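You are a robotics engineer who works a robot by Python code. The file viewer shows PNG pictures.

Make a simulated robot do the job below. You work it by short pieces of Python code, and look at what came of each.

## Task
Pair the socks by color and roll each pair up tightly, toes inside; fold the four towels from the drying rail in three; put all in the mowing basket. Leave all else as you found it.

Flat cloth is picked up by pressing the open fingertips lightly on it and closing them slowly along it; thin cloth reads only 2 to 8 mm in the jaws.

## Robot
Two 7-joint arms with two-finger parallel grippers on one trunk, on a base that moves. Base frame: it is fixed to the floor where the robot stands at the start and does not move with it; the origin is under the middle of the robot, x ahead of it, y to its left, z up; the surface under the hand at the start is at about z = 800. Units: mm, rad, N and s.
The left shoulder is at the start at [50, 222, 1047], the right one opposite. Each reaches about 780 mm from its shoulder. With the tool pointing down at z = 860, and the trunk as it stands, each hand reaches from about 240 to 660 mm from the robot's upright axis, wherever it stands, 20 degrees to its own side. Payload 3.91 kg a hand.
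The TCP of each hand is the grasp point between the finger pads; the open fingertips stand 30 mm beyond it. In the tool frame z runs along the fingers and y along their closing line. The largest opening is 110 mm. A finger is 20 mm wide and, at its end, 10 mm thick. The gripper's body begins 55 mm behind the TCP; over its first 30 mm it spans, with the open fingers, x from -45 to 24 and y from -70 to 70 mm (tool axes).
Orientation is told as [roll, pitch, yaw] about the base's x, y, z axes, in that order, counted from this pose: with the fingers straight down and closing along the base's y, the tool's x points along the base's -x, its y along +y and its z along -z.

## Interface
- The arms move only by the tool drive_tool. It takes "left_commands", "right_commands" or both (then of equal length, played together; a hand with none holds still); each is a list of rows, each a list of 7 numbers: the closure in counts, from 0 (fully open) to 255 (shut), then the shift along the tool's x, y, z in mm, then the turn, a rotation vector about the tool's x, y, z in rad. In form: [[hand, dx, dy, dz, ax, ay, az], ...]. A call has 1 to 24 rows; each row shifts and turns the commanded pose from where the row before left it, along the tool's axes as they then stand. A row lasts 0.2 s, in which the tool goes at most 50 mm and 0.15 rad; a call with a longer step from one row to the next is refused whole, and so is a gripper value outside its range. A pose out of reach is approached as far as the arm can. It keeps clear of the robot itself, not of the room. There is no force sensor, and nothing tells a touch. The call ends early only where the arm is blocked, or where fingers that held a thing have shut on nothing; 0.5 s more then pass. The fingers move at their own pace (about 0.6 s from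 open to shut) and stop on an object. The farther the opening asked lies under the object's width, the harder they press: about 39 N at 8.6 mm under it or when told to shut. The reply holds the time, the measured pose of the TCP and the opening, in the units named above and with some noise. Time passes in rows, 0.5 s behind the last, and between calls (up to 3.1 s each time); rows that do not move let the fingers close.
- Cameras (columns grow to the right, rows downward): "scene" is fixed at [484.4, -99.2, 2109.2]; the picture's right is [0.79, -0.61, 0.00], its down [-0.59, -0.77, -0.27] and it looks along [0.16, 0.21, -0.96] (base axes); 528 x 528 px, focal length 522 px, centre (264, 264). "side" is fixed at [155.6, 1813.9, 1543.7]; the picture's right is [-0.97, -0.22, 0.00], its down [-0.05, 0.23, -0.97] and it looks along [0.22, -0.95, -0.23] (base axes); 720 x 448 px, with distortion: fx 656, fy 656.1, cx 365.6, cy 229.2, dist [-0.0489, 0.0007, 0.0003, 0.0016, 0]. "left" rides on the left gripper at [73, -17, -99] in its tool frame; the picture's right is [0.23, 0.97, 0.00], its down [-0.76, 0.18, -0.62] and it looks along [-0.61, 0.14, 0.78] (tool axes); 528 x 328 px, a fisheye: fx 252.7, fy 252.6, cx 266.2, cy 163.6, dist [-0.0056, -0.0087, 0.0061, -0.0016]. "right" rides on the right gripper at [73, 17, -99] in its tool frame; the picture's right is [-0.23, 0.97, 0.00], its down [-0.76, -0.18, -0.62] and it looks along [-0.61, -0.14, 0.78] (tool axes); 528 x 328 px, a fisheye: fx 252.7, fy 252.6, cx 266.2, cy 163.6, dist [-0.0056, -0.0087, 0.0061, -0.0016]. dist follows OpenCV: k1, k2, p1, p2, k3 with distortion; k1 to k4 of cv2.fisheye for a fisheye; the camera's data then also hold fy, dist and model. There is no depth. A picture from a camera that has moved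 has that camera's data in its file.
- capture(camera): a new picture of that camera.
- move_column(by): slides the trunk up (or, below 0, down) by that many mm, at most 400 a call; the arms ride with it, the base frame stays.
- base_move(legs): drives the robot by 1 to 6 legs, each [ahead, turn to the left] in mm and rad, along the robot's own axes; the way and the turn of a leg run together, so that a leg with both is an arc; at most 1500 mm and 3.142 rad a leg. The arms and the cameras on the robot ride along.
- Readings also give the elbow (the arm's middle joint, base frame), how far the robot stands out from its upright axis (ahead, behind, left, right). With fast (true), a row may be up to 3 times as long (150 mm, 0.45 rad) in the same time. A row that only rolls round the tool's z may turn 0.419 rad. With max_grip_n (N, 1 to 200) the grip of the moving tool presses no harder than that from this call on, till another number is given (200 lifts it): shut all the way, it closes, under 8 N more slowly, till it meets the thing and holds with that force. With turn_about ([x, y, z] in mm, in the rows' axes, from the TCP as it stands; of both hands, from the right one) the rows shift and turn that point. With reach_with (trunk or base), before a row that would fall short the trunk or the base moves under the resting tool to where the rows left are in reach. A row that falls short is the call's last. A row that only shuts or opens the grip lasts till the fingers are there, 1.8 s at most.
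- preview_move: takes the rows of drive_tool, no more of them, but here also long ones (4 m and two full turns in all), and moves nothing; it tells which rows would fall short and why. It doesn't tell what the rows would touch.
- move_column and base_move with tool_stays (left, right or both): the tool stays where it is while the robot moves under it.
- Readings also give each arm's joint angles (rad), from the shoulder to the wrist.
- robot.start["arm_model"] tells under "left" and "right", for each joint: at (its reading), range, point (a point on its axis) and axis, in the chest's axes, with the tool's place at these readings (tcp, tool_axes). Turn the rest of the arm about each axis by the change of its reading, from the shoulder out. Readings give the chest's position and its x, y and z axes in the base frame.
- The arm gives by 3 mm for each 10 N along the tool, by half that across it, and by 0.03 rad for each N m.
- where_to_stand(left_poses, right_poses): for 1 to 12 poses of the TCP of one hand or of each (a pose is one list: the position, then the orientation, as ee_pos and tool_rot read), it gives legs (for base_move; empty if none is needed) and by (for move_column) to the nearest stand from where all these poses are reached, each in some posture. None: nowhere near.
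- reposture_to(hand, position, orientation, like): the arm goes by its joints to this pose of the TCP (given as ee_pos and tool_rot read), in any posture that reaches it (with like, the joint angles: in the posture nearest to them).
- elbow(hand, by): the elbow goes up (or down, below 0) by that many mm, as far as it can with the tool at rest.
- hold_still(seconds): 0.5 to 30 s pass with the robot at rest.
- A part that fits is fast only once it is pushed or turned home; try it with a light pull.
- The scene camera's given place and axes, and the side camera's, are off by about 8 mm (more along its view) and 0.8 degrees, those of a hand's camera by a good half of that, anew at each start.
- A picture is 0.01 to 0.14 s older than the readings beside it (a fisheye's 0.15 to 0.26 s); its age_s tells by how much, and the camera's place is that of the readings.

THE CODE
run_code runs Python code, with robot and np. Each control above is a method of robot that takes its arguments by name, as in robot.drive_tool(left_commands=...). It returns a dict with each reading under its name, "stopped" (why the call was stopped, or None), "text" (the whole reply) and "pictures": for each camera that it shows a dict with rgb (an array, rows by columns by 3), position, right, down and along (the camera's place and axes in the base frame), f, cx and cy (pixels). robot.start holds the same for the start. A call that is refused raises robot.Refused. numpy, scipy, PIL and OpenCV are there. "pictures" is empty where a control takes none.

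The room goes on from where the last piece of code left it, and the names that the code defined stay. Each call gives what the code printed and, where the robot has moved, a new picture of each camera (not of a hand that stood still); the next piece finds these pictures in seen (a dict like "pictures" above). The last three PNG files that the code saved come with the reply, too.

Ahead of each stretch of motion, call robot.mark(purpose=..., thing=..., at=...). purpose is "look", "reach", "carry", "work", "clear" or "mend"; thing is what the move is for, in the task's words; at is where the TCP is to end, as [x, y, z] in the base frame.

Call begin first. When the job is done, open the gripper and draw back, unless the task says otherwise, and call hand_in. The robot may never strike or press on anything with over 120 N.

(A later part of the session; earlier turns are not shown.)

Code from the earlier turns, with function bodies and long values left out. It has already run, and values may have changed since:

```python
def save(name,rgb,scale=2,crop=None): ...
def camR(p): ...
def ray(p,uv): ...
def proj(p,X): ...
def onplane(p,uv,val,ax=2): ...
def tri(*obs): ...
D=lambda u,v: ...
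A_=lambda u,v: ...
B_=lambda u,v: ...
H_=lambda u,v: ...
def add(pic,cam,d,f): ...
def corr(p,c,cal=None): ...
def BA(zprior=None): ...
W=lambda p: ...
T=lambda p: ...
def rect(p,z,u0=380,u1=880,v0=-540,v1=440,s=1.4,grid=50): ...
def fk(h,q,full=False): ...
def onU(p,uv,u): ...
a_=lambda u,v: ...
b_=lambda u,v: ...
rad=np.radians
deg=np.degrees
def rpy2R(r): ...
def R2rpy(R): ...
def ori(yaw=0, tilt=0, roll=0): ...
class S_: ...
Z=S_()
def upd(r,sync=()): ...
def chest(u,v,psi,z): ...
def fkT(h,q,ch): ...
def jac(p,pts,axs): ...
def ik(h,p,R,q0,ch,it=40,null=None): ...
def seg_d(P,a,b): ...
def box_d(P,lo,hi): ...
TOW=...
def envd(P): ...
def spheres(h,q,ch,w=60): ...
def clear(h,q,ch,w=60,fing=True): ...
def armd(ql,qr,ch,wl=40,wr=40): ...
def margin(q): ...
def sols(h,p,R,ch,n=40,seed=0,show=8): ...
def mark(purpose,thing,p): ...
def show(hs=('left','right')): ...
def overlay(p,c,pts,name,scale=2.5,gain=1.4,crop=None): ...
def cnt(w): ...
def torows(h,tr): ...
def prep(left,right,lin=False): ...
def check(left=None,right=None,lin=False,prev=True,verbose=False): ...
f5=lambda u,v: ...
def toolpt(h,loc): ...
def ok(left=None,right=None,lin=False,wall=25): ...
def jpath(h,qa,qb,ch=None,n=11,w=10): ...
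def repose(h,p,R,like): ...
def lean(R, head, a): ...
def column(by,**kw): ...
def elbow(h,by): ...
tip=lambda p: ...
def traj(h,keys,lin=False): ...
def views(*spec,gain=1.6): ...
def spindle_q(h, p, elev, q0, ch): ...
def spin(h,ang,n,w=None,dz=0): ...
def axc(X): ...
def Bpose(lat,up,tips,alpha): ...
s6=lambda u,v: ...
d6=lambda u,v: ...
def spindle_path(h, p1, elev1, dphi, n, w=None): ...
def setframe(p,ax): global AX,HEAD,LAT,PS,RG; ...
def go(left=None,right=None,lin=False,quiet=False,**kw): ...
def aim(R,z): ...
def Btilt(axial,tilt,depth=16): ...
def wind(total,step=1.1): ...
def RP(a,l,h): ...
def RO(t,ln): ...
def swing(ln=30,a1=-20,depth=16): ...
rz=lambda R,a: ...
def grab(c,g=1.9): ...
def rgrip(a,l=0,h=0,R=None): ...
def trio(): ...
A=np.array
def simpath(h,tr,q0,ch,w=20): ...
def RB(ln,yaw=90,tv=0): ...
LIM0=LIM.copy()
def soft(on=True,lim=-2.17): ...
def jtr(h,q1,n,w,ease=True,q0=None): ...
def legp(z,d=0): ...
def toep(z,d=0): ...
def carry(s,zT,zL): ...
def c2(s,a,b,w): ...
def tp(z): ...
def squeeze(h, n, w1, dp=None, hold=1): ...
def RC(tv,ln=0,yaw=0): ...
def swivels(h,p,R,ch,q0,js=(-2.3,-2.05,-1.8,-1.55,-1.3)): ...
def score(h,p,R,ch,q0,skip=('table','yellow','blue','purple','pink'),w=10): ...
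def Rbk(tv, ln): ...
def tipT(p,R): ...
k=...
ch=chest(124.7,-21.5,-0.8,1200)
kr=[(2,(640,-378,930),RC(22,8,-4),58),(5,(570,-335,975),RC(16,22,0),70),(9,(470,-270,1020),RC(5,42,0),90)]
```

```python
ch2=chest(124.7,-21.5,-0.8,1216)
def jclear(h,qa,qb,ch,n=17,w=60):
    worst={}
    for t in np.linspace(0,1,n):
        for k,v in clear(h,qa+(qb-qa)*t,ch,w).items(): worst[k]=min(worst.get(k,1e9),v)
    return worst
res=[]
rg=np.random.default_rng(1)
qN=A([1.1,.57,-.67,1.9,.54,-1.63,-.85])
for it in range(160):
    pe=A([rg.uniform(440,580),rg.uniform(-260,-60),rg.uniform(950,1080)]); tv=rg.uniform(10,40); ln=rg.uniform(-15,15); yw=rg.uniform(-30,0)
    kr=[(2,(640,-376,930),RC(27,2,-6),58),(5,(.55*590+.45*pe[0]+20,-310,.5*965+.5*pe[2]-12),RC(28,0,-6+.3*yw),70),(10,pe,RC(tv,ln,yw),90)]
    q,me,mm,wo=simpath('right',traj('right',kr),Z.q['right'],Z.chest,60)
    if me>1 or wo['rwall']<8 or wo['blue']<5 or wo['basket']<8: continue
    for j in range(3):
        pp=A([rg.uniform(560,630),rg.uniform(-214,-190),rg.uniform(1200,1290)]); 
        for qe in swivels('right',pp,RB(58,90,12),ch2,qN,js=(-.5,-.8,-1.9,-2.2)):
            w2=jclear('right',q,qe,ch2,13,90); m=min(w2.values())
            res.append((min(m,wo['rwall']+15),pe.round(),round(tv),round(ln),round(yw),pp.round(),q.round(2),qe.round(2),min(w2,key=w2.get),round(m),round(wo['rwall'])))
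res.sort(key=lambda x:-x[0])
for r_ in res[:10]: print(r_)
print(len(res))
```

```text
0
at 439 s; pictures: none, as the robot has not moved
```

```python
kr=[(2,(640,-372,930),RC(30,0,-6),58),(5,(595,-305,972),RC(30,-4,-10),70),(10,(540,-130,1000),RC(25,-5,-20),90)]
q=Z.q['right'].copy()
for P,R,w in traj('right',kr):
    q,e=ik('right',P,R,q,Z.chest,25); c=clear('right',q,Z.chest,w)
    print(P.round(),q.round(2),fkT('right',q,Z.chest)[2][3].round(),fkT('right',q,Z.chest)[2][5].round(),{k:round(v) for k,v in c.items() if v<40})
```

```text
[ 657. -388.  918.] [ 1.98  0.68 -2.13  1.34 -1.63  1.6  -2.48] [ 395. -422. 1134.] [ 652. -299. 1085.] {'rwall': 25, 'blue': 5}
[ 640. -372.  930.] [ 2.02  0.67 -2.13  1.41 -1.61  1.67 -2.43] [ 393. -419. 1143.] [ 640. -277. 1095.] {'rwall': 28, 'blue': -12}
[ 624. -353.  944.] [ 2.06  0.66 -2.12  1.47 -1.57  1.74 -2.36] [ 391. -417. 1152.] [ 628. -258. 1109.] {'rwall': 30, 'rail': 34, 'blue': -14}
[ 609. -331.  960.] [ 2.09  0.64 -2.09  1.52 -1.51  1.8  -2.29] [ 391. -411. 1161.] [ 617. -235. 1124.] {'rwall': 36, 'rail': 29, 'blue': -5}
[ 595. -305.  972.] [ 2.11  0.6  -2.06  1.56 -1.45  1.85 -2.21] [ 393. -402. 1169.] [ 606. -210. 1136.] {'rail': 30, 'basket': 36, 'blue': 6}
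[ 582. -272.  980.] [ 2.12  0.56 -2.03  1.59 -1.38  1.87 -2.09] [ 398. -390. 1176.] [ 594. -180. 1145.] {'rail': 35, 'basket': 40, 'blue': 18}
[ 569. -233.  986.] [ 2.12  0.48 -1.98  1.6  -1.31  1.88 -1.97] [ 406. -370. 1183.] [ 582. -143. 1154.] {'blue': 29}
[ 557. -191.  992.] [ 2.13  0.4  -1.94  1.59 -1.23  1.89 -1.85] [ 414. -345. 1189.] [ 571. -105. 1161.] {'blue': 39}
[ 547. -155.  997.] [ 2.13  0.31 -1.91  1.57 -1.17  1.89 -1.74] [ 420. -322. 1193.] [ 562.  -72. 1167.] {}
[ 540. -130. 1000.] [ 2.13  0.26 -1.89  1.54 -1.13  1.88 -1.67] [ 423. -305. 1196.] [ 555.  -50. 1172.] {}
at 439 s; pictures: none, as the robot has not moved
```

```python
res=[]; cnt_=0
rg=np.random.default_rng(1)
def mk(pe,tv,ln,yw): return [(2,(634,-384,926),RC(25,3,-6),58),(5,(578,-322,970),RC(26,0,-8),70),(10,pe,RC(tv,ln,yw),90)]
for it in range(120):
    pe=A([rg.uniform(440,570),rg.uniform(-240,-60),rg.uniform(960,1090)]); tv=rg.uniform(10,45); ln=rg.uniform(-15,20); yw=rg.uniform(-30,0)
    q,me,mm,wo=simpath('right',traj('right',mk(pe,tv,ln,yw)),Z.q['right'],Z.chest,60)
    if it<3: print(me,mm,{k:round(v) for k,v in wo.items() if v<40})
    if me>1 or wo['rwall']<3 or wo['blue']<0 or wo['basket']<8: continue
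    cnt_+=1
    for j in range(3):
        pp=A([rg.uniform(560,630),rg.uniform(-214,-190),rg.uniform(1200,1290)]); 
        for qe in swivels('right',pp,RB(58,90,12),ch2,qN,js=(-.5,-.8,-1.9,-2.2)):
            w2=jclear('right',q,qe,ch2,13,90); m=min(w2.values())
            res.append((round(min(m,wo['rwall']+15)),pe.round(),round(tv),round(ln),round(yw),pp.round(),q.round(2),qe.round(2),min(w2,key=w2.get),round(m),round(wo['rwall'])))
res.sort(key=lambda x:-x[0])
for r_ in res[:10]: print(r_)
print(cnt_,len(res))
```

```text
0.08034159212120479 0.022726547000884167 {'rwall': 3, 'basket': 36, 'blue': 18}
0.009740183021884867 0.22191914848319905 {'rwall': 2, 'blue': 18}
0.025492007604880365 0.11992338111006395 {'rwall': 3, 'blue': 17}
(19, array([ 466., -193., 1058.]), 20, 2, -1, array([ 627., -197., 1249.]), array([ 2.35,  0.59, -1.8 ,  1.94, -1.04,  1.88, -1.89]), array([ 2.27,  0.69, -1.9 ,  2.05,  1.07, -1.44, -0.09]), 'rwall', 25, 4)
(19, array([ 466., -193., 1058.]), 20, 2, -1, array([ 627., -197., 1249.]), array([ 2.35,  0.59, -1.8 ,  1.94, -1.04,  1.88, -1.89]), array([ 2.53,  0.58, -2.2 ,  2.05,  1.18, -1.22,  0.02]), 'blue', 20, 4)
(19, array([ 466., -193., 1058.]), 20, 2, -1, array([ 579., -210., 1287.]), array([ 2.35,  0.59, -1.8 ,  1.94, -1.04,  1.88, -1.89]), array([ 2.73,  0.66, -2.2 ,  2.16,  1.34, -1.26, -0.05]), 'rwall', 30, 4)
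(19, array([ 466., -193., 1058.]), 20, 2, -1, array([ 596., -211., 1256.]), array([ 2.35,  0.59, -1.8 ,  1.94, -1.04,  1.88, -1.89]), array([ 2.61,  0.67, -2.2 ,  2.17,  1.21, -1.26,  0.01]), 'rwall', 29, 4)
(19, array([ 465., -225., 1071.]), 40, 16, -16, array([ 579., -214., 1258.]), array([ 2.5 ,  0.5 , -1.94,  2.07, -1.21,  1.99, -1.5 ]), array([ 2.65,  0.69, -2.2 ,  2.22,  1.24, -1.28,  0.02]), 'rwall', 23, 4)
(19, array([ 465., -225., 1071.]), 40, 16, -16, array([ 610., -194., 1225.]), array([ 2.5 ,  0.5 , -1.94,  2.07, -1.21,  1.99, -1.5 ]), array([ 2.24,  0.71, -1.9 ,  2.15,  1.02, -1.48, -0.01]), 'blue', 21, 4)
(19, array([ 465., -225., 1071.]), 40, 16, -16, array([ 610., -194., 1225.]), array([ 2.5 ,  0.5 , -1.94,  2.07, -1.21,  1.99, -1.5 ]), array([ 2.5 ,  0.6 , -2.2 ,  2.15,  1.12, -1.26,  0.11]), 'blue', 25, 4)
(19, array([ 465., -225., 1071.]), 40, 16, -16, array([ 575., -199., 1272.]), array([ 2.5 ,  0.5 , -1.94,  2.07, -1.21,  1.99, -1.5 ]), array([ 2.71,  0.63, -2.2 ,  2.19,  1.31, -1.26,  0.03]), 'rwall', 40, 4)
(19, array([ 450., -194., 1059.]), 34, -10, -19, array([ 589., -198., 1241.]), array([ 2.46,  0.39, -2.02,  1.86, -0.88,  1.98, -1.71]), array([ 2.59,  0.62, -2.2 ,  2.2 ,  1.19, -1.27,  0.09]), 'rwall', 40, 4)
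(19, array([ 450., -194., 1059.]), 34, -10, -19, array([ 601., -194., 1265.]), array([ 2.46,  0.39, -2.02,  1.86, -0.88,  1.98, -1.71]), array([ 2.37,  0.7 , -1.9 ,  2.12,  1.16, -1.47, -0.07]), 'rwall', 23, 4)
55 339
at 439 s; pictures: none, as the robot has not moved
```

```python
def trk(p0,R0_,keys,w0=40):
    s=(Z.cp['right'],Z.cR['right'],Z.gw['right']); Z.cp['right'],Z.cR['right'],Z.gw['right']=A(p0,float),R0_,w0
    t=traj('right',keys); Z.cp['right'],Z.cR['right'],Z.gw['right']=s; return t
def simrep(h,p0,R0_,q0,keys,ch,skip=()):
    tr=trk(p0,R0_,keys); q=A(q0); ends=[k[0] for k in keys]; wo={}; me=0; mm=9
    for i,(P,R,w) in enumerate(tr):
        q,e=ik(h,P,R,q,ch,25); me=max(me,e); mm=min(mm,margin(q).min())
        for k,v in clear(h,q,ch,w).items():
            if k not in skip: wo[k]=min(wo.get(k,1e9),v)
        if i+1 in ends:
            print(' ',i+1,P.round(),q.round(2),'elb',fkT(h,q,ch)[2][3].round(),'e%.0f m%.2f'%(me,mm),{k:round(v) for k,v in wo.items() if v<30}); wo={}; me=0; mm=9
    return q
Rr=RB(58,90,12)
keys=[(4,(690,-210,1170),Rr,40),(12,(575,-190,1390),Rr,5),(22,(510,-140,1075),Rr,5),(28,(620,-140,955),Rr,5),(34,(500,-140,832),Rr,5),
      (37,(470,-140,880),Rr,40),(48,(560,60,880),ori(0,30,180),54),(51,(560,60,832),None,5),(60,(540,-60,1090),RB(0,135,30),5),(68,(470,-350,1100),RB(0,90,30),5),(78,(680,-350,840),RB(0,90,30),5),(86,(590,-320,1000),RB(10,90,25),40)]
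p0=(610,-208,1250)
for j in (-2.2,-.9,-.5,-.2):
    qs=swivels('right',A(p0,float),Rr,ch2,qN,js=(j,))
    if qs: print('j3',j,qs[0].round(2),fkT('right',qs[0],ch2)[2][3].round()); simrep('right',p0,Rr,qs[0],keys,ch2,skip=('blue',))
```

```text
j3 -2.2 [ 2.56  0.65 -2.2   2.13  1.18 -1.25  0.01] [ 314. -413. 1417.]
  4 [ 690. -210. 1170.] [ 2.29  0.54 -2.29  1.91  0.94 -1.1   0.11] elb [ 377. -387. 1379.] e0 m0.27 {'rail': -1}
  12 [ 575. -190. 1390.] [ 2.78  0.58 -2.03  1.88  1.57 -1.38 -0.32] elb [ 268. -395. 1455.] e0 m0.18 {'rail': -2}
  22 [ 510. -140. 1075.] [ 2.28  0.13 -2.32  2.46  0.92 -1.48  0.93] elb [ 405. -272. 1399.] e0 m0.05 {}
  28 [ 620. -140.  955.] [ 1.89  0.08 -2.54  1.95  0.6  -1.3   0.87] elb [ 459. -262. 1293.] e0 m0.02 {}
  34 [ 500. -140.  832.] [ 1.36  0.09 -2.55  1.95  0.29 -1.72  0.99] elb [ 459. -264. 1138.] e0 m0.02 {'table': 7}
  37 [ 470. -140.  880.] [ 1.43  0.11 -2.49  2.16  0.34 -1.87  1.  ] elb [ 463. -268. 1159.] e0 m0.03 {'table': 15}
  48 [560.  60. 880.] [ 1.8  -0.38 -2.44  1.5   1.27 -0.81 -1.03] elb [ 441. -126. 1264.] e0 m0.02 {}
  51 [560.  60. 832.] [ 1.63 -0.38 -2.48  1.38  1.15 -0.83 -1.02] elb [ 446. -127. 1216.] e0 m0.02 {'table': 3}
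  60 [ 540.  -60. 1090.] [ 2.11 -0.07 -2.1   1.46  2.06 -1.65 -1.11] elb [ 431. -211. 1360.] e0 m0.02 {'table': 11}
  68 [ 470. -350. 1100.] [ 2.52  0.85 -2.52  2.2   1.7  -1.59 -0.56] elb [ 301. -462. 1374.] e0 m0.05 {'rwall': -15}
  78 [ 680. -350.  840.] [ 1.48  0.29 -2.42  0.84  1.64 -1.15 -0.93] elb [ 457. -321. 1176.] e0 m0.04 {'table': 11, 'rwall': -12, 'basket': 2}
  86 [ 590. -320. 1000.] [ 2.11  0.62 -2.48  1.82  1.5  -1.23 -0.46] elb [ 392. -410. 1331.] e0 m0.09 {'table': 16, 'basket': 5}
at 439 s; pictures: none, as the robot has not moved
```

```python
def family(h,p,R,ch,q0,step=.12,n=45):
    q,e=ik(h,A(p,float),R,q0,ch,80); out=[]
    if e>1: return out
    for sg in(1,-1):
        qq=q.copy(); prev=None; L=[]
        for i in range(n):
            pp,RR,pts,axs=fkT(h,qq,ch); nv=np.linalg.svd(jac(pp,pts,axs))[2][-1]
            if prev is None: nv=nv*sg*np.sign(nv[2])
            elif nv@prev<0: nv=-nv
            prev=nv; q2=qq+step*nv
            if margin(q2).min()<.03: break
            qq,e=ik(h,A(p,float),R,q2,ch,10)
            if e>1: break
            L.append(qq)
        out=(out+[q]+L) if sg==1 else (L[::-1]+out)
    return out
fam=family('right',p0,Rr,ch2,qN)
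for q in fam[::3]: print(q.round(2),fkT('right',q,ch2)[2][3].round(),round(clear('right',q,ch2)['rwall']))
p1=(690,-210,1170)
print()
for q in family('right',p1,Rr,ch2,qN)[::3]: print(q.round(2),fkT('right',q,ch2)[2][3].round(),round(clear('right',q,ch2)['rwall']))
```

```text
[ 2.79  0.46 -2.47  2.13  1.28 -0.99  0.11] [ 279. -367. 1466.] 80
[ 2.63  0.6  -2.28  2.13  1.21 -1.18  0.04] [ 305. -402. 1431.] 45
[ 2.45  0.7  -2.06  2.13  1.14 -1.35 -0.03] [ 329. -426. 1393.] 21
[ 2.25  0.76 -1.83  2.13  1.06 -1.49 -0.11] [ 351. -438. 1355.] 9
[ 2.04  0.78 -1.6   2.13  0.98 -1.63 -0.19] [ 370. -443. 1317.] 4
[ 1.83  0.77 -1.37  2.13  0.89 -1.75 -0.28] [ 387. -441. 1278.] 6
[ 1.63  0.72 -1.14  2.13  0.79 -1.87 -0.39] [ 403. -431. 1239.] 16

[ 2.42  0.41 -2.48  1.91  1.   -0.95  0.22] [ 365. -356. 1414.] 91
[ 2.27  0.55 -2.27  1.91  0.93 -1.11  0.1 ] [ 378. -390. 1375.] 57
[ 2.1   0.65 -2.04  1.91  0.86 -1.25 -0.02] [ 389. -412. 1333.] 35
[ 1.91  0.7  -1.81  1.91  0.78 -1.37 -0.14] [ 397. -424. 1291.] 23
[ 1.71  0.72 -1.57  1.91  0.69 -1.47 -0.25] [ 404. -428. 1249.] 19
[ 1.52  0.7  -1.33  1.91  0.59 -1.57 -0.38] [ 409. -424. 1208.] 23
[ 1.33  0.64 -1.1   1.91  0.47 -1.65 -0.52] [ 413. -412. 1166.] 35
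[ 1.16  0.55 -0.88  1.91  0.34 -1.72 -0.67] [ 415. -391. 1125.] 56
[ 1.03  0.43 -0.68  1.91  0.19 -1.76 -0.85] [ 414. -360. 1086.] 87
[ 0.92  0.28 -0.51  1.91  0.02 -1.78 -1.04] [ 410. -320. 1054.] 127
[ 0.84  0.11 -0.35  1.91 -0.15 -1.77 -1.24] [ 404. -273. 1031.] 174
[ 0.78 -0.08 -0.21  1.91 -0.32 -1.72 -1.43] [ 395. -220. 1020.] 211
[ 0.75 -0.28 -0.06  1.91 -0.48 -1.64 -1.62] [ 383. -165. 1021.] 217
at 439 s; pictures: none, as the robot has not moved
```

```python
ch2=chest(124.7,-21.5,-0.8,1226)
def RR_(ln,tv=0): return RB(ln,90,tv)
def RL_(ln,tv=0): return RB(ln,-90,tv)
def cyc(h,vg,vl):
    F=RR_ if h=='right' else RL_
    return [(3,(665,vg,1150),F(75),110),(7,(703,vg,1135),F(75),110),(11,(655,vg,1193),F(75),5),(19,(560,.7*vg+.3*vl,1390),F(92),5),(29,(510,vl,1075),F(62),5),(35,(620,vl,955),F(55),5),(41,(500,vl,832),F(55),5),(44,(470,vl,880),F(50),40)]
ext=[(55,(560,70,880),ori(0,30,180),54),(58,(560,70,832),None,5),(67,(540,-60,1090),RB(0,135,30),5),(75,(470,-350,1100),RB(0,90,30),5),(85,(680,-350,840),RB(0,90,30),5),(93,(590,-320,1000),RB(20,90,25),40),(103,(600,-60,1150),RB(75,90,0),110)]
p0=(590,-214,1175)
fam=family('right',p0,RR_(75),ch2,qN)
for q in fam[::3]: print(q.round(2),fkT('right',q,ch2)[2][3].round(),round(clear('right',q,ch2)['rwall']))
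for j in(-.75,-.4):
    q=min(fam,key=lambda q:abs(q[2]-j)); print('R',q.round(2)); simrep('right',p0,RR_(75),q,cyc('right',-214,-125)+ext,ch2,skip=('blue','rail'))
p0=(590,-24,1175)
faml=family('left',p0,RL_(75),ch2,A([1.16,.18,-.8,1.74,.44,-1.56,-.72]))
for q in faml[::3]: print(q.round(2),fkT('left',q,ch2)[2][3].round())
for j in(-1.4,-.9):
    q=min(faml,key=lambda q:abs(q[2]-j)); print('L',q.round(2)); simrep('left',p0,RL_(75),q,cyc('left',-24,65),ch2,skip=('blue','rail'))
```

```text
Traceback (most recent call last):
  File "code142", line 12, in <module>
    q=min(fam,key=lambda q:abs(q[2]-j)); print('R',q.round(2)); simrep('right',p0,RR_(75),q,cyc('right',-214,-125)+ext,ch2,skip=('blue','rail'))
ValueError: min() iterable argument is empty
at 439 s; pictures: none, as the robot has not moved
```

```python
print(fkT('right',Z.q['right'],Z.chest)[2].round(), Z.p['right'])
for p0 in[(590,-214,1175),(650,-214,1175),(700,-214,1135)]:
    print(p0); sols('right',p0,RR_(75),ch2,show=8)
```

```text
[[ 173. -180. 1046.]
 [ 172. -244. 1046.]
 [ 235. -302. 1072.]
 [ 396. -424. 1127.]
 [ 487. -400. 1117.]
 [ 660. -316. 1079.]
 [ 663. -341. 1030.]] [ 671.98686167 -400.54820901  909.5       ]
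(590, -214, 1175)
right [ 0.64  0.68 -0.55  2.45  0.1  -1.53 -0.74] m0.06 elbow [ 325. -425. 1045.] rwall 22
right [-0.66  2.46  0.56  2.45  0.29 -1.2   0.65] m0.06 elbow [ 328. -426. 1403.] rwall 21
(650, -214, 1175)
right [ 1.61  0.96 -1.63  2.22  0.27 -1.25 -0.06] m0.29 elbow [ 355. -480. 1233.] rwall -33
right [ 1.03  0.86 -0.97  2.22  0.2  -1.34 -0.44] m0.29 elbow [ 352. -462. 1130.] rwall -15
right [ 0.61  0.45 -0.41  2.22  0.06 -1.41 -0.99] m0.29 elbow [ 342. -368. 1015.] blue 62
right [ 0.51  0.12 -0.2   2.22 -0.05 -1.41 -1.35] m0.29 elbow [ 332. -277.  977.] blue 62
right [-0.73  2.53  0.57  2.22  0.29 -1.05  0.65] m0.04 elbow [ 348. -409. 1401.] rwall 38
right [-1.05  2.28  0.97  2.22 -2.84  1.15 -2.87] m0.02 elbow [ 353. -462. 1319.] rwall -15
(700, -214, 1135)
right [ 0.87  0.72 -0.85  2.01  0.09 -1.17 -0.56] m0.51 elbow [ 356. -432. 1085.] blue 1
right [ 0.58  0.38 -0.41  2.01 -0.   -1.19 -1.03] m0.51 elbow [ 338. -349. 1002.] blue 1
right [ 2.1   0.67 -2.39  2.01  0.19 -1.02  0.52] m0.18 elbow [ 385. -421. 1337.] blue 1
right [-1.09  2.43  0.82  2.01  0.19 -1.04  0.45] m0.06 elbow [ 384. -430. 1323.] blue 1
at 439 s; pictures: none, as the robot has not moved
```

```python
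def cyc(h,vg,vl,lr=70):
    F=RR_ if h=='right' else RL_
    return [(3,(660,vg,1155),F(lr),110),(7,(700,vg,1135),F(lr),110),(11,(655,vg,1195),F(lr),5),(19,(590,.6*vg+.4*vl,1395),F(82),5),(24,(560,vl,1230),F(62),5),(29,(535,vl,1075),F(48),5),(35,(640,vl,955),F(48),5),(41,(520,vl,832),F(50),5),(44,(490,vl,880),F(45),40)]
ext=[(55,(580,70,880),ori(0,30,180),54),(58,(580,70,832),None,5),(67,(560,-60,1090),RB(10,135,30),5),(75,(470,-350,1100),RB(10,90,30),5),(85,(680,-350,840),RB(15,90,30),5),(93,(590,-320,1000),RB(30,90,25),40),(103,(610,-60,1170),RB(70,90,0),110)]
for cz in (1226,1130):
    ch2=chest(124.7,-21.5,-0.8,cz); print('== chest',cz)
    p0=(610,-214,1180)
    fam=family('right',p0,RR_(70),ch2,A([.61,.45,-.41,2.22,.06,-1.41,-.99]))
    for j in(-.4,):
        q=min(fam,key=lambda q:abs(q[2]-j)); print('R',q.round(2)); simrep('right',p0,RR_(70),q,cyc('right',-214,-125)+ext,ch2,skip=('blue','rail'))
    p0=(610,-24,1180)
    faml=family('left',p0,RL_(70),ch2,A([1.16,.18,-.8,1.74,.44,-1.56,-.72]))
    for j in(-1.3,):
        q=min(faml,key=lambda q:abs(q[2]-j)); print('L',q.round(2)); simrep('left',p0,RL_(70),q,cyc('left',-24,65),ch2,skip=('blue','rail'))
```

```text
== chest 1226
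R [ 0.63  0.45 -0.39  2.35  0.13 -1.63 -0.99]
  3 [ 660. -214. 1155.] [ 0.62  0.43 -0.42  2.16  0.1  -1.44 -1.  ] elb [ 345. -364. 1015.] e0 m0.21 {}
  7 [ 700. -214. 1135.] [ 0.65  0.41 -0.44  1.99  0.08 -1.3  -1.01] elb [ 351. -357. 1016.] e0 m0.41 {}
  11 [ 655. -214. 1195.] [ 0.74  0.41 -0.4   2.17  0.16 -1.56 -1.03] elb [ 370. -360. 1035.] e0 m0.34 {}
  19 [ 590. -178. 1395.] [ 1.32  0.24 -0.42  2.17  0.2  -1.95 -1.05] elb [ 457. -312. 1172.] e0 m0.05 {}
  24 [ 560. -125. 1230.] [ 1.4   0.52 -1.01  2.33  0.6  -1.97 -0.31] elb [ 435. -380. 1191.] e0 m0.03 {}
  29 [ 535. -125. 1075.] [ 1.09  0.6  -1.22  2.39  0.46 -1.86 -0.19] elb [ 400. -400. 1114.] e0 m0.04 {}
  35 [ 640. -125.  955.] [ 0.97  0.57 -1.35  1.88  0.26 -1.35 -0.26] elb [ 387. -391. 1082.] e0 m0.16 {}
  41 [ 520. -125.  832.] [ 0.63  0.61 -1.56  1.96 -0.25 -1.34  0.04] elb [ 320. -401. 1019.] e0 m0.55 {'table': 5, 'basket': 27}
  44 [ 490. -125.  880.] [ 0.66  0.65 -1.52  2.19 -0.09 -1.52 -0.05] elb [ 323. -411. 1030.] e0 m0.33 {'table': 13, 'basket': 29}
  55 [580.  70. 880.] [ 1.18 -0.07 -1.74  1.37  0.68 -1.35 -1.53] elb [ 444. -208. 1111.] e0 m0.33 {}
  58 [580.  70. 832.] [ 1.1  -0.1  -1.8   1.24  0.62 -1.25 -1.53] elb [ 432. -198. 1089.] e0 m0.30 {'table': 3}
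  67 [ 560.  -60. 1090.] [ 1.77  0.05 -1.72  1.5   1.53 -1.94 -0.94] elb [ 465. -244. 1282.] e0 m0.06 {'table': 11}
  75 [ 470. -350. 1100.] [ 1.89  1.14 -1.78  2.31  1.35 -1.95 -0.45] elb [ 304. -509. 1267.] e0 m0.06 {'rwall': -62}
  85 [ 680. -350.  840.] [ 1.31  0.52 -1.95  1.11  0.97 -1.21 -0.61] elb [ 426. -380. 1151.] e0 m0.08 {'table': 10, 'rwall': -61, 'basket': -5}
  93 [ 590. -320. 1000.] [ 1.63  0.94 -1.91  2.04  0.83 -1.52 -0.25] elb [ 359. -476. 1230.] e0 m0.47 {'table': 14, 'rwall': -29, 'basket': -5}
  103 [ 610.  -60. 1170.] [ 1.75  0.4  -1.71  2.13  0.47 -1.64  0.18] elb [ 448. -345. 1274.] e0 m0.30 {'rwall': -33}
L [ 1.35  0.25 -1.31  2.05  0.2  -1.84 -0.2 ]
  3 [ 660.  -24. 1155.] [ 1.32  0.27 -1.34  1.88  0.16 -1.65 -0.21] elb [ 463.  257. 1159.] e0 m0.22 {}
  7 [ 700.  -24. 1135.] [ 1.31  0.26 -1.35  1.73  0.14 -1.5  -0.22] elb [ 462.  255. 1153.] e0 m0.41 {}
  11 [ 655.  -24. 1195.] [ 1.39  0.26 -1.28  1.89  0.24 -1.71 -0.26] elb [ 468.  253. 1180.] e0 m0.30 {}
  19 [ 590.   12. 1395.] [ 1.74  0.27 -1.01  1.99  0.42 -1.92 -0.44] elb [ 464.  258. 1285.] e0 m0.09 {}
  24 [ 560.   65. 1230.] [ 1.49  0.52 -1.1   2.32  0.64 -1.98 -0.21] elb [ 447.  327. 1212.] e0 m0.03 {}
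  29 [ 535.   65. 1075.] [ 1.19  0.58 -1.31  2.38  0.5  -1.87 -0.08] elb [ 422.  344. 1134.] e0 m0.04 {}
  35 [640.  65. 955.] [ 1.05  0.56 -1.46  1.88  0.28 -1.37 -0.15] elb [ 409.  339. 1098.] e0 m0.17 {'yellow': 18}
  41 [520.  65. 832.] [ 0.72  0.58 -1.68  1.95 -0.21 -1.41  0.14] elb [ 351.  343. 1029.] e0 m0.56 {'table': 5}
  44 [490.  65. 880.] [ 0.76  0.61 -1.63  2.18 -0.06 -1.57  0.06] elb [ 355.  352. 1041.] e0 m0.34 {'table': 11}
== chest 1130
R [ 1.01  0.43 -0.39  2.26  0.33 -1.86 -0.98]
  3 [ 660. -214. 1155.] [ 0.95  0.43 -0.43  2.11  0.27 -1.66 -1.01] elb [ 404. -364.  986.] e0 m0.20 {}
  7 [ 700. -214. 1135.] [ 0.93  0.41 -0.45  1.97  0.24 -1.51 -1.02] elb [ 403. -359.  980.] e0 m0.40 {}
  11 [ 655. -214. 1195.] [ 1.08  0.4  -0.41  2.07  0.32 -1.75 -1.03] elb [ 423. -357. 1015.] e0 m0.25 {}
  19 [ 590. -178. 1395.] [ 1.65  0.23 -0.43  1.88  0.33 -1.96 -1.05] elb [ 460. -308. 1170.] e0 m0.04 {}
  24 [ 560. -125. 1230.] [ 1.73  0.5  -0.98  2.15  0.9  -1.97 -0.32] elb [ 433. -377. 1185.] e0 m0.03 {}
  29 [ 535. -125. 1075.] [ 1.43  0.57 -1.13  2.35  0.85 -1.94 -0.13] elb [ 428. -394. 1102.] e0 m0.03 {}
  35 [ 640. -125.  955.] [ 1.22  0.59 -1.34  1.99  0.51 -1.49 -0.26] elb [ 413. -398. 1047.] e0 m0.12 {}
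  41 [ 520. -125.  832.] [ 0.9   0.66 -1.62  2.23 -0.   -1.56  0.03] elb [ 363. -413.  974.] e0 m0.28 {'table': 5, 'basket': 27}
  44 [ 490. -125.  880.] [ 0.95  0.65 -1.52  2.41  0.2  -1.75 -0.01] elb [ 373. -412.  987.] e0 m0.11 {'table': 13, 'basket': 29}
  55 [580.  70. 880.] [ 1.41 -0.04 -1.69  1.52  0.89 -1.47 -1.52] elb [ 464. -216. 1081.] e0 m0.12 {}
  58 [580.  70. 832.] [ 1.33 -0.06 -1.76  1.46  0.82 -1.39 -1.49] elb [ 459. -211. 1056.] e0 m0.34 {'table': 3}
  67 [ 560.  -60. 1090.] [ 2.08  0.03 -1.79  1.41  1.8  -1.93 -1.06] elb [ 434. -236. 1271.] e0 m0.07 {'table': 11}
  75 [ 470. -350. 1100.] [ 2.37  1.06 -1.96  2.2   1.63 -1.98 -0.56] elb [ 286. -497. 1240.] e0 m0.02 {'rwall': -50}
  85 [ 680. -350.  840.] [ 1.64  0.58 -2.15  1.34  1.18 -1.28 -0.59] elb [ 428. -397. 1137.] e0 m0.05 {'table': 10, 'rwall': -50, 'basket': -5}
  93 [ 590. -320. 1000.] [ 2.05  0.92 -2.08  2.07  1.12 -1.52 -0.31] elb [ 345. -473. 1212.] e0 m0.40 {'table': 14, 'rwall': -26, 'basket': -5}
  103 [ 610.  -60. 1170.] [ 2.17  0.39 -1.77  2.06  0.85 -1.48  0.19] elb [ 406. -343. 1285.] e0 m0.34 {'rwall': -28}
L [ 1.68  0.25 -1.27  1.97  0.53 -1.85 -0.18]
  3 [ 660.  -24. 1155.] [ 1.63  0.27 -1.33  1.83  0.46 -1.68 -0.21] elb [ 470.  256. 1151.] e0 m0.21 {}
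  7 [ 700.  -24. 1135.] [ 1.59  0.26 -1.36  1.7   0.41 -1.54 -0.23] elb [ 471.  254. 1140.] e0 m0.38 {}
  11 [ 655.  -24. 1195.] [ 1.7   0.25 -1.27  1.8   0.53 -1.71 -0.26] elb [ 468.  251. 1173.] e0 m0.30 {}
  19 [ 590.   12. 1395.] [ 2.05  0.27 -1.05  1.72  0.67 -1.8  -0.48] elb [ 433.  258. 1274.] e0 m0.20 {}
  24 [ 560.   65. 1230.] [ 1.79  0.5  -1.05  2.14  0.93 -1.96 -0.25] elb [ 440.  323. 1200.] e0 m0.05 {}
  29 [ 535.   65. 1075.] [ 1.5   0.55 -1.2   2.34  0.88 -1.94 -0.05] elb [ 443.  337. 1119.] e0 m0.03 {}
  35 [640.  65. 955.] [ 1.29  0.59 -1.42  1.99  0.53 -1.5  -0.18] elb [ 430.  344. 1062.] e0 m0.12 {'yellow': 18}
  41 [520.  65. 832.] [ 0.98  0.61 -1.7   2.22  0.03 -1.61  0.12] elb [390. 352. 985.] e0 m0.29 {'table': 5}
  44 [490.  65. 880.] [ 1.03  0.61 -1.6   2.39  0.23 -1.79  0.08] elb [399. 350. 997.] e0 m0.12 {'table': 11}
at 439 s; pictures: none, as the robot has not moved
```

```python
print({k:v for k,v in Z.r.items() if 'stands' in k or 'robot' in k})
def simq(h,p0,R0_,q0,keys,ch,skip=(),sub=1):
    tr=trk(p0,R0_,keys); q=A(q0); wo={}; me=0; mm=9; qs=[]
    for P,R,w in tr[::sub]:
        q,e=ik(h,P,R,q,ch,25); me=max(me,e); mm=min(mm,margin(q).min()); qs.append(q)
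        for k,v in clear(h,q,ch,w).items():
            if k not in skip: wo[k]=min(wo.get(k,1e9),v)
    return q,me,mm,wo
def ext(vc): return [(5,(580,vc+102,880),ori(0,30,180),54),(7,(580,vc+102,832),None,5),(13,(560,vc-30,1100),RB(25,135,30),5),(20,(480,-370,1140),RB(35,90,30),5),(22,(455,-375,1050),RB(30,90,30),5),(30,(665,-375,840),RB(18,90,30),5),(36,(590,-330,1000),RB(35,90,25),40)]
for (u,v,psi,cz) in [(125,-21,0,1226),(60,0,0,1226),(30,20,0,1200),(60,50,0,1200),(60,90,0,1200),(60,90,0,1130),(60,50,-12,1200),(90,70,-15,1200),(30,50,10,1200)]:
    ch2=chest(u,v,psi,cz); vc=0; p0=(490,vc-95,880)
    fam=family('right',p0,RR_(45),ch2,A([.66,.65,-1.52,2.19,-.09,-1.52,-.05])); s=''
    for j in(-1.6,-1.1):
        q=min(fam,key=lambda q:abs(q[2]-j)); qe,me,mm,wo=simq('right',p0,RR_(45),q,ext(vc),ch2,('blue','yellow'))
        s+=' | j3 %.1f e%.0f m%.2f wall %d rail %d bask %d'%(q[2],me,mm,wo['rwall'],wo['rail'],wo['basket'])
    print(u,v,psi,cz,s)
```

```text
{'robot x, y, heading': [125.3, 21.1, 0.317], 'stands out': [600.0, 290.0, 550.0, 470.0]}
125 -21 0 1226  | j3 -1.6 e25 m0.05 wall -79 rail 79 bask 17 | j3 -1.1 e25 m0.03 wall -79 rail 79 bask 17
60 0 0 1226  | j3 -1.6 e0 m0.13 wall -59 rail 79 bask 17 | j3 -1.1 e0 m0.05 wall -60 rail 79 bask 17
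30 20 0 1200  | j3 -1.6 e0 m0.11 wall -39 rail 79 bask 17 | j3 -1.1 e0 m0.04 wall -39 rail 79 bask 17
60 50 0 1200  | j3 -1.6 e0 m0.11 wall -20 rail 79 bask 17 | j3 -1.1 e0 m0.04 wall -20 rail 79 bask 17
60 90 0 1200  | j3 -1.6 e0 m0.03 wall 16 rail 79 bask 17 | j3 -1.1 e0 m0.04 wall 16 rail 79 bask 17
60 90 0 1130  | j3 -1.6 e0 m0.03 wall 17 rail 79 bask 17 | j3 -1.1 e0 m0.07 wall 17 rail 79 bask 17
60 50 -12 1200  | j3 -1.6 e12 m0.06 wall -15 rail 79 bask 17 | j3 -1.1 e12 m0.04 wall -15 rail 79 bask 17
90 70 -15 1200  | j3 -1.6 e0 m0.11 wall -2 rail 79 bask 17 | j3 -1.1 e0 m0.09 wall -2 rail 79 bask 17
30 50 10 1200  | j3 -1.6 e0 m0.13 wall -9 rail 79 bask 17 | j3 -1.1 e0 m0.04 wall -9 rail 79 bask 17
at 439 s; pictures: none, as the robot has not moved
```

```python
def arc(u,v,psi,d,th):
    a=rad(psi)+th/2; c=d*(np.sinc(th/2/np.pi)); return (u+c*np.cos(a),v+c*np.sin(a),psi+deg(th))
def pinkkeys(h,vg,lr=80):
    F=RR_ if h=='right' else RL_; R=F(lr); zt=R[:,2]; nt=A([-zt[2],0,zt[0]]); c=A([777,vg,1418.])
    return [(5,c-27*zt-38*nt,R,110),(10,c+37*zt-42*nt,R,110),(14,c-22*zt,R,30),(20,(600,vg+15,1480),F(90),5),(24,(530,vg+30,1480),F(95),5)]
for d,th in[(40,-.3),(60,-.3),(60,-.4),(30,-.45)]:
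    b=arc(124.7,-21.5,-.8,d,th); chp=chest(*b,1238); print('stance',np.round(b))
    for h,vg,q0,j in(('right',-382,A([1.0,.3,-.3,1.6,.1,-1.2,-1.1]),-.25),('left',-207,A([1.6,.2,-1.2,1.6,.3,-1.4,-.3]),-1.3)):
        F=RR_ if h=='right' else RL_; p0=(630,vg,1400); fam=family(h,p0,F(82),chp,q0)
        if not fam: print(h,'none'); continue
        q=min(fam,key=lambda q:abs(q[2]-j)); qe,me,mm,wo=simq(h,p0,F(82),q,pinkkeys(h,vg),chp,('pink','urail'))
        print('  ',h,q.round(2),fkT(h,q,chp)[2][3].round(),'e%.0f m%.2f'%(me,mm),{k:round(v) for k,v in wo.items() if v<40},qe.round(2))
```

```text
stance [164. -28. -18.]
   right [ 1.21  0.44 -0.26  1.89  0.65 -1.45 -1.28] [ 353. -452. 1161.] e0 m0.37 {'wall': 14, 'rwall': -12} [ 1.34  0.46 -0.16  2.15  0.67 -1.6  -1.15]
   left [ 2.   -0.02 -1.38  1.53  0.5  -1.96 -0.15] [ 528.   61. 1365.] e0 m0.03 {'wall': 14} [ 2.5  -0.   -1.56  1.7   0.87 -1.98  0.07]
stance [184. -31. -18.]
   right [ 1.2   0.46 -0.23  1.96  0.67 -1.5  -1.25] [ 368. -459. 1158.] e0 m0.32 {'wall': 14, 'rwall': -17} [ 1.35  0.46 -0.13  2.2   0.69 -1.66 -1.13]
   left [ 2.1  -0.01 -1.45  1.58  0.64 -1.97 -0.04] [ 536.   63. 1390.] e0 m0.03 {'wall': 14} [ 2.6  -0.02 -1.59  1.73  0.99 -1.96  0.14]
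stance [183. -34. -24.]
   right [ 1.21  0.29 -0.26  1.88  0.61 -1.47 -1.32] [ 359. -442. 1156.] e0 m0.37 {'wall': 14, 'rwall': -1} [ 1.34  0.3  -0.16  2.14  0.62 -1.63 -1.19]
   left [ 2.22  0.11 -1.58  1.68  0.8  -1.97  0.07] [ 541.   64. 1417.] e0 m0.03 {'wall': 14} [ 2.68  0.05 -1.69  1.79  1.08 -1.97  0.18]
stance [154. -29. -27.]
   right [ 1.24  0.16 -0.26  1.72  0.55 -1.39 -1.42] [ 335. -414. 1160.] e0 m0.31 {'wall': 14, 'rwall': 21} [ 1.32  0.18 -0.18  2.02  0.55 -1.53 -1.29]
   left [ 2.14  0.17 -1.56  1.65  0.69 -1.97 -0.01] [ 535.   65. 1398.] e0 m0.03 {'wall': 14} [ 2.62  0.11 -1.73  1.79  1.01 -1.96  0.15]
at 439 s; pictures: none, as the robot has not moved
```

```python
def railkeys(h,vg,c,lr,tv=0):
    F=RR_ if h=='right' else RL_; R=F(lr,tv); zt=A([np.sin(rad(lr)),0,-np.cos(rad(lr))]); nt=A([-zt[2],0,zt[0]]); c=A([c[0],vg,c[1]],float)
    return (c-70*zt-30*nt,R),[(2,c-27*zt-38*nt,R,110),(5,c+37*zt-42*nt,R,110),(8,c-22*zt,R,30)]
def laykeys(h,vg,vl,up,tv=0,n0=8):
    F=RR_ if h=='right' else RL_
    k=[(n0+5,(540,.7*vg+.3*vl,1480),F(92,tv),5)] if up else [(n0+5,(575,.7*vg+.3*vl,1400),F(85,tv),5)]
    return k+[(n0+9,(530,vl,1230),F(70,tv),5),(n0+12,(500,vl,1075),F(55,tv),5),(n0+15,(615,vl,955),F(50,tv),5),(n0+19,(495,vl,832),F(52,tv),5),(n0+21,(470,vl,880),F(45,tv),40)]
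def evalhome(u,v,psi,cz,vc,verbose=False):
    ch=chest(u,v,psi,cz); out=[]
    for name,vm,c,lr,up in(('blue',-119,(677,1188),72,0),('yellow',205,(677,1188),72,0),('purple',48,(777,1418),84,1)):
        for h,sg in(('right',-1),('left',1)):
            (p0,R0_),k=railkeys(h,vm+sg*88,c,lr); k=k+laykeys(h,vm+sg*88,vc+sg*88,up)
            fam=family(h,p0,R0_,ch,A([1.2,.4,-1.,1.9,.3,-1.4,-.4]),step=.25,n=12)
            if not fam: out.append((name,h,99,0,0)); continue
            q=min(fam,key=lambda q:abs(q[2]+1.3)); qe,me,mm,wo=simq(h,p0,R0_,q,k,ch,('blue','yellow','purple','pink','rail','urail'))
            out.append((name,h[0],round(me),round(mm,2),round(wo['rwall'])))
            if h=='right' and name=='blue': qr=qe
    qe,me,mm,wo=simq('right',(470,vc-88,880),RR_(45),qr,ext(vc),ch,('blue','yellow'))
    out.append(('tr',round(me),round(mm,2),round(wo['rwall'])))
    print((u,v,psi,cz,vc),' '.join(str(o).replace(' ','').replace("'",'') for o in out))
for c in[(60,110,0,1230,0),(30,110,0,1230,30),(60,130,-10,1230,0),(60,110,0,1180,0),(75,130,-12,1200,20),(40,100,-8,1200,20)]: evalhome(*c)
```

```text
(60, 110, 0, 1230, 0) (blue,r,0,np.float64(0.05),56) (blue,l,0,np.float64(0.05),426) (yellow,r,0,np.float64(0.05),88) (yellow,l,0,np.float64(0.13),545) (purple,r,0,np.float64(0.05),81) (purple,l,0,np.float64(0.17),545) (tr,0,np.float64(0.16),37)
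(30, 110, 0, 1230, 30) (blue,r,0,np.float64(0.18),66) (blue,l,14,np.float64(0.04),426) (yellow,r,0,np.float64(0.18),116) (yellow,l,0,np.float64(0.24),575) (purple,r,0,np.float64(0.18),109) (purple,l,10,np.float64(0.1),575) (tr,21,np.float64(0.17),39)
(60, 130, -10, 1230, 0) (blue,r,0,np.float64(0.19),83) (blue,l,0,np.float64(0.04),426) (yellow,r,0,np.float64(0.19),105) (yellow,l,0,np.float64(0.06),545) (purple,r,0,np.float64(0.2),96) (purple,l,0,np.float64(0.06),545) (tr,39,np.float64(0.23),54)
(60, 110, 0, 1180, 0) (blue,r,0,np.float64(0.06),58) (blue,l,0,np.float64(0.05),426) (yellow,r,0,np.float64(0.06),92) (yellow,l,0,np.float64(0.11),545) (purple,r,0,np.float64(0.06),82) (purple,l,0,np.float64(0.15),545) (tr,0,np.float64(0.09),37)
(75, 130, -12, 1200, 20) (blue,r,0,np.float64(0.17),80) (blue,l,0,np.float64(0.03),426) (yellow,r,0,np.float64(0.17),119) (yellow,l,0,np.float64(0.03),565) (purple,r,0,np.float64(0.18),107) (purple,l,0,np.float64(0.04),565) (tr,22,np.float64(0.05),53)
(40, 100, -8, 1200, 20) (blue,r,0,np.float64(0.26),67) (blue,l,0,np.float64(0.05),426) (yellow,r,0,np.float64(0.26),114) (yellow,l,0,np.float64(0.13),565) (purple,r,13,np.float64(0.13),103) (purple,l,0,np.float64(0.12),565) (tr,23,np.float64(0.21),28)
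at 439 s; pictures: none, as the robot has not moved
```

```python
chn=chest(124.7,-21.5,-.8,1238); b=arc(124.7,-21.5,-.8,35,-.42); chp=chest(*b,1238); print(b)
def xfer(p,R,cha,chb): return chb[1]@cha[1].T@(A(p,float)-cha[0])+chb[0], chb[1]@cha[1].T@R
tg=[]
for (uu,vv,zz,ln,tv) in[(620,-370,1400,85,0),(600,-340,1400,85,0),(590,-300,1390,85,-5),(620,-300,1380,80,5),(570,-330,1420,90,0)]:
    p,R=xfer((uu,vv,zz),RR_(ln,tv),chp,chn); fam=family('right',p,R,chn,A([1.2,.3,-.2,1.9,.6,-1.4,-1.3]))
    for j in(-.3,-.1,.1):
        q=min(fam,key=lambda q:abs(q[2]-j)); tg.append(((uu,vv,zz,ln,tv),p,R,q))
        print((uu,vv,zz),p.round(),q.round(2),fkT('right',q,chn)[2][3].round(),round(clear('right',q,chn)['rwall']),round(clear('right',q,chp)['rwall']))
res=[]; rg=np.random.default_rng(2)
def mk(pe,tv,ln,yw): return [(2,(636,-383,926),RC(26,2,-6),58),(5,(583,-318,970),RC(28,-3,-8),70),(10,pe,RC(tv,ln,yw),90)]
for it in range(70):
    pe=A([rg.uniform(440,570),rg.uniform(-220,-20),rg.uniform(960,1090)]); tv=rg.uniform(0,35); ln=rg.uniform(-15,25); yw=rg.uniform(-30,0)
    q,me,mm,wo=simpath('right',traj('right',mk(pe,tv,ln,yw)),Z.q['right'],Z.chest,60)
    if it<2: print(me,mm,{k:round(v) for k,v in wo.items() if v<40})
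    if me>1 or wo['rwall']<3 or wo['blue']<0 or wo['basket']<8 or mm<.05: continue
    for t in tg:
        w2=jclear('right',q,t[3],chn,13,90); m=min(w2.values())
        res.append((round(m),pe.round(),round(tv),round(ln),round(yw),t[0],q.round(2),t[3].round(2),min(w2,key=w2.get),round(wo['rwall'])))
res.sort(key=lambda x:-x[0])
for r_ in res[:10]: print(r_)
```

```text
(np.float64(158.57560319305134), np.float64(-29.216317743902962), np.float64(-24.864227395494577))
(620, -370, 1400) [ 685. -145. 1400.] [ 1.2   0.25 -0.3   1.85  0.56 -1.37 -1.32] [ 448. -315. 1151.] 132 18
(620, -370, 1400) [ 685. -145. 1400.] [ 1.15 -0.02 -0.07  1.85  0.39 -1.5  -1.57] [ 452. -241. 1135.] 204 33
(620, -370, 1400) [ 685. -145. 1400.] [ 1.15 -0.22  0.08  1.85  0.25 -1.57 -1.77] [ 446. -185. 1138.] 221 33
(600, -340, 1400) [ 654. -125. 1400.] [ 1.18  0.16 -0.27  1.96  0.48 -1.49 -1.3 ] [ 451. -290. 1143.] 157 40
(600, -340, 1400) [ 654. -125. 1400.] [ 1.13 -0.12 -0.08  1.96  0.3  -1.6  -1.57] [ 448. -213. 1130.] 214 63
(600, -340, 1400) [ 654. -125. 1400.] [ 1.13 -0.32  0.07  1.96  0.15 -1.65 -1.77] [ 437. -156. 1135.] 234 63
(590, -300, 1390) [ 629.  -93. 1390.] [ 1.15  0.12 -0.3   2.03  0.5  -1.52 -1.27] [ 449. -277. 1133.] 170 53
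(590, -300, 1390) [ 629.  -93. 1390.] [ 1.09 -0.16 -0.12  2.03  0.33 -1.63 -1.54] [ 441. -198. 1119.] 219 94
(590, -300, 1390) [ 629.  -93. 1390.] [ 1.08 -0.37  0.02  2.03  0.18 -1.69 -1.75] [ 427. -141. 1124.] 239 94
(620, -300, 1380) [ 656.  -81. 1380.] [ 1.14 -0.12 -0.28  1.92  0.15 -1.63 -1.39] [ 449. -208. 1134.] 215 113
(620, -300, 1380) [ 656.  -81. 1380.] [ 1.1  -0.32 -0.14  1.92 -0.   -1.65 -1.6 ] [ 433. -153. 1128.] 235 113
(620, -300, 1380) [ 656.  -81. 1380.] [ 1.1  -0.32 -0.14  1.92 -0.   -1.65 -1.6 ] [ 433. -153. 1128.] 235 113
(570, -330, 1420) [ 623. -128. 1420.] [ 1.2   0.23 -0.31  2.07  0.5  -1.48 -1.2 ] [ 449. -310. 1151.] 137 22
(570, -330, 1420) [ 623. -128. 1420.] [ 1.14 -0.05 -0.12  2.07  0.34 -1.6  -1.47] [ 450. -231. 1132.] 207 73
(570, -330, 1420) [ 623. -128. 1420.] [ 1.13 -0.33  0.06  2.07  0.15 -1.67 -1.75] [ 437. -152. 1137.] 235 73
0.0134831855946468 0.18444209943787326 {'rwall': 10, 'rail': 39, 'blue': 6}
0.02153489755750572 0.18259254833098337 {'rwall': 10, 'rail': 36, 'blue': 6}
(113, array([ 496.,  -86., 1015.]), 22, 24, -10, (570, -330, 1420, 90, 0), array([ 2.29,  0.23, -1.8 ,  1.93, -1.32,  1.71, -1.35]), array([ 1.2 ,  0.23, -0.31,  2.07,  0.5 , -1.48, -1.2 ]), 'pink', 10)
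(113, array([ 496.,  -86., 1015.]), 22, 24, -10, (570, -330, 1420, 90, 0), array([ 2.29,  0.23, -1.8 ,  1.93, -1.32,  1.71, -1.35]), array([ 1.14, -0.05, -0.12,  2.07,  0.34, -1.6 , -1.47]), 'pink', 10)
(113, array([ 496.,  -86., 1015.]), 22, 24, -10, (570, -330, 1420, 90, 0), array([ 2.29,  0.23, -1.8 ,  1.93, -1.32,  1.71, -1.35]), array([ 1.13, -0.33,  0.06,  2.07,  0.15, -1.67, -1.75]), 'pink', 10)
(113, array([ 481.,  -35., 1021.]), 24, -11, -27, (570, -330, 1420, 90, 0), array([ 2.17,  0.  , -1.81,  1.42, -0.88,  1.92, -1.41]), array([ 1.13, -0.33,  0.06,  2.07,  0.15, -1.67, -1.75]), 'pink', 10)
(113, array([ 466.,  -43., 1048.]), 30, 11, -18, (570, -330, 1420, 90, 0), array([ 2.33,  0.01, -1.76,  1.64, -1.04,  1.9 , -1.33]), array([ 1.14, -0.05, -0.12,  2.07,  0.34, -1.6 , -1.47]), 'pink', 10)
(113, array([ 466.,  -43., 1048.]), 30, 11, -18, (570, -330, 1420, 90, 0), array([ 2.33,  0.01, -1.76,  1.64, -1.04,  1.9 , -1.33]), array([ 1.13, -0.33,  0.06,  2.07,  0.15, -1.67, -1.75]), 'pink', 10)
(113, array([ 507., -101., 1072.]), 15, 21, -12, (570, -330, 1420, 90, 0), array([ 2.36,  0.35, -1.74,  1.84, -1.23,  1.71, -1.52]), array([ 1.14, -0.05, -0.12,  2.07,  0.34, -1.6 , -1.47]), 'pink', 10)
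(113, array([ 507., -101., 1072.]), 15, 21, -12, (570, -330, 1420, 90, 0), array([ 2.36,  0.35, -1.74,  1.84, -1.23,  1.71, -1.52]), array([ 1.13, -0.33,  0.06,  2.07,  0.15, -1.67, -1.75]), 'pink', 10)
(113, array([ 490.,  -25., 1037.]), 27, 1, -24, (570, -330, 1420, 90, 0), array([ 2.24, -0.04, -1.79,  1.44, -1.  ,  1.91, -1.38]), array([ 1.13, -0.33,  0.06,  2.07,  0.15, -1.67, -1.75]), 'pink', 10)
(113, array([ 501., -102., 1041.]), 24, 21, -23, (570, -330, 1420, 90, 0), array([ 2.34,  0.26, -1.81,  1.87, -1.25,  1.76, -1.24]), array([ 1.2 ,  0.23, -0.31,  2.07,  0.5 , -1.48, -1.2 ]), 'pink', 10)
at 439 s; pictures: none, as the robot has not moved
```

```python
ch0=Z.chest; dz=A([0,0,192.])
pL,RLp=xfer((600,-60,1410),RL_(85,15),chp,chn); print(pL)
fam=family('left',pL,RLp,chn,A([1.9,.5,-1.4,2.,.6,-1.5,-.3]))
for q in fam[::3]: print(q.round(2),fkT('left',q,chn)[2][3].round())
qL=min(fam,key=lambda q:abs(q[2]+1.45))
jpath('left',Z.q['left'],qL,ch0,w=9)
print([round(armd(Z.q['left']+(qL-Z.q['left'])*t,Z.q['right'],ch0)) for t in np.linspace(0,1,11)])
kr=mk(A([495.,-150,1035]),22,18,-15); q=Z.q['right'].copy(); L=[]
for P,R,w in traj('right',kr):
    q,e=ik('right',P,R,q,ch0,25); L.append((round(armd(qL,q,ch0,9,w)),round(clear('right',q,ch0,w)['rwall'])))
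print(L,q.round(2))
pR,RRp=xfer((600,-340,1410),RR_(87,0),chp,chn); fam=family('right',pR,RRp,chn,A([1.2,.3,-.2,1.9,.6,-1.4,-1.3])); qR=min(fam,key=lambda q:abs(q[2]+.08)); print(qR.round(2))
jpath('right',q,qR,chn,w=90); print([round(armd(qL,q+(qR-q)*t,chn,9,90)) for t in np.linspace(0,1,11)])
```

```text
[ 540.31210293  130.38717222 1410.        ]
[ 2.9   0.65 -2.11  2.3   1.07 -1.37  0.25] [ 248.  365. 1476.]
[ 2.7   0.72 -1.9   2.3   1.   -1.53  0.15] [ 287.  381. 1449.]
[ 2.49  0.76 -1.68  2.3   0.93 -1.66  0.06] [ 322.  388. 1419.]
[ 2.27  0.75 -1.45  2.3   0.85 -1.79 -0.04] [ 355.  387. 1388.]
[ 2.06  0.72 -1.23  2.3   0.75 -1.91 -0.16] [ 386.  379. 1356.]
0.0 [ 502.   27. 1139.] z [ 0.39 -0.92 -0.01] y [0.39 0.16 0.9 ] elb [ 297.  459. 1134.] yellow 118
0.1 [ 464.    6. 1173.] z [ 0.22 -0.97  0.11] y [0.82 0.24 0.52] elb [ 304.  453. 1141.] yellow 151
0.2 [ 436.   -1. 1218.] z [ 0.09 -0.95  0.29] y [ 1.    0.09 -0.  ] elb [ 310.  447. 1148.] yellow 167
0.3 [ 423.    5. 1268.] z [ 0.05 -0.87  0.5 ] y [ 0.86 -0.22 -0.46] elb [ 317.  441. 1155.] yellow 171
0.4 [ 427.   21. 1313.] z [ 0.11 -0.72  0.68] y [ 0.48 -0.56 -0.67] elb [ 323.  434. 1162.] yellow 179
0.5 [ 448.   43. 1344.] z [ 0.25 -0.55  0.8 ] y [ 0.01 -0.82 -0.57] elb [ 329.  427. 1168.] yellow 194
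0.6 [ 479.   67. 1356.] z [ 0.46 -0.37  0.81] y [-0.37 -0.91 -0.2 ] elb [ 335.  419. 1174.] yellow 178
0.7 [ 512.   89. 1345.] z [ 0.68 -0.2   0.7 ] y [-0.53 -0.8   0.27] elb [ 340.  412. 1180.] yellow 152
0.8 [ 538.  106. 1314.] z [ 0.87 -0.06  0.5 ] y [-0.44 -0.56  0.7 ] elb [ 345.  404. 1186.] yellow 142
0.9 [ 549.  119. 1269.] z [0.97 0.05 0.22] y [-0.2  -0.26  0.94] elb [ 350.  395. 1192.] yellow 101
1.0 [ 540.  130. 1218.] z [ 0.98  0.16 -0.08] y [0.08 0.04 1.  ] elb [ 355.  387. 1197.] yellow 90
[302, 294, 291, 319, 342, 358, 371, 369, 360, 352, 344]
[(346, 17), (348, 10), (339, 11), (309, 17), (277, 26), (240, 27), (197, 37), (157, 54), (122, 74), (101, 89)] [ 2.34  0.44 -1.82  1.99 -1.26  1.75 -1.43]
[ 1.14 -0.12 -0.07  1.95  0.29 -1.58 -1.57]
0.0 [ 495. -150. 1227.] z [ 0.29 -0.37 -0.88] y [ 0.36  0.9  -0.26] elb [ 373. -358. 1426.] rwall 89
0.1 [ 451.  -39. 1211.] z [ 0.15  0.08 -0.99] y [0.13 0.99 0.1 ] elb [ 397. -342. 1407.] rwall 105
0.2 [ 386.   55. 1242.] z [-0.1   0.49 -0.86] y [0.05 0.87 0.49] elb [ 418. -326. 1384.] rwall 121
0.3 [ 325.  116. 1318.] z [-0.35  0.78 -0.52] y [0.15 0.6  0.79] elb [ 436. -310. 1358.] rwall 137
0.4 [ 292.  133. 1423.] z [-0.48  0.88 -0.05] y [0.4  0.27 0.87] elb [ 451. -295. 1330.] rwall 152
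0.5 [ 306.  109. 1528.] z [-0.4   0.81  0.42] y [ 0.71 -0.02  0.71] elb [ 461. -280. 1299.] blue 166
0.6 [ 365.   57. 1603.] z [-0.12  0.64  0.76] y [ 0.92 -0.2   0.32] elb [ 468. -266. 1267.] blue 146
0.7 [ 455.   -6. 1626.] z [0.27 0.46 0.85] y [ 0.95 -0.25 -0.17] elb [ 470. -252. 1233.] blue 135
0.8 [ 549.  -62. 1593.] z [0.64 0.34 0.69] y [ 0.76 -0.19 -0.62] elb [ 467. -238. 1200.] blue 135
0.9 [ 621. -102. 1514.] z [0.88 0.32 0.35] y [ 0.39 -0.09 -0.91] elb [ 460. -224. 1166.] purple 105
1.0 [ 654. -125. 1410.] z [ 0.91  0.41 -0.05] y [-0.05 -0.02 -1.  ] elb [ 449. -211. 1133.] purple 86
[101, 73, 15, -31, -40, -12, 39, 98, 133, 169, 208]
at 439 s; pictures: none, as the robot has not moved
```

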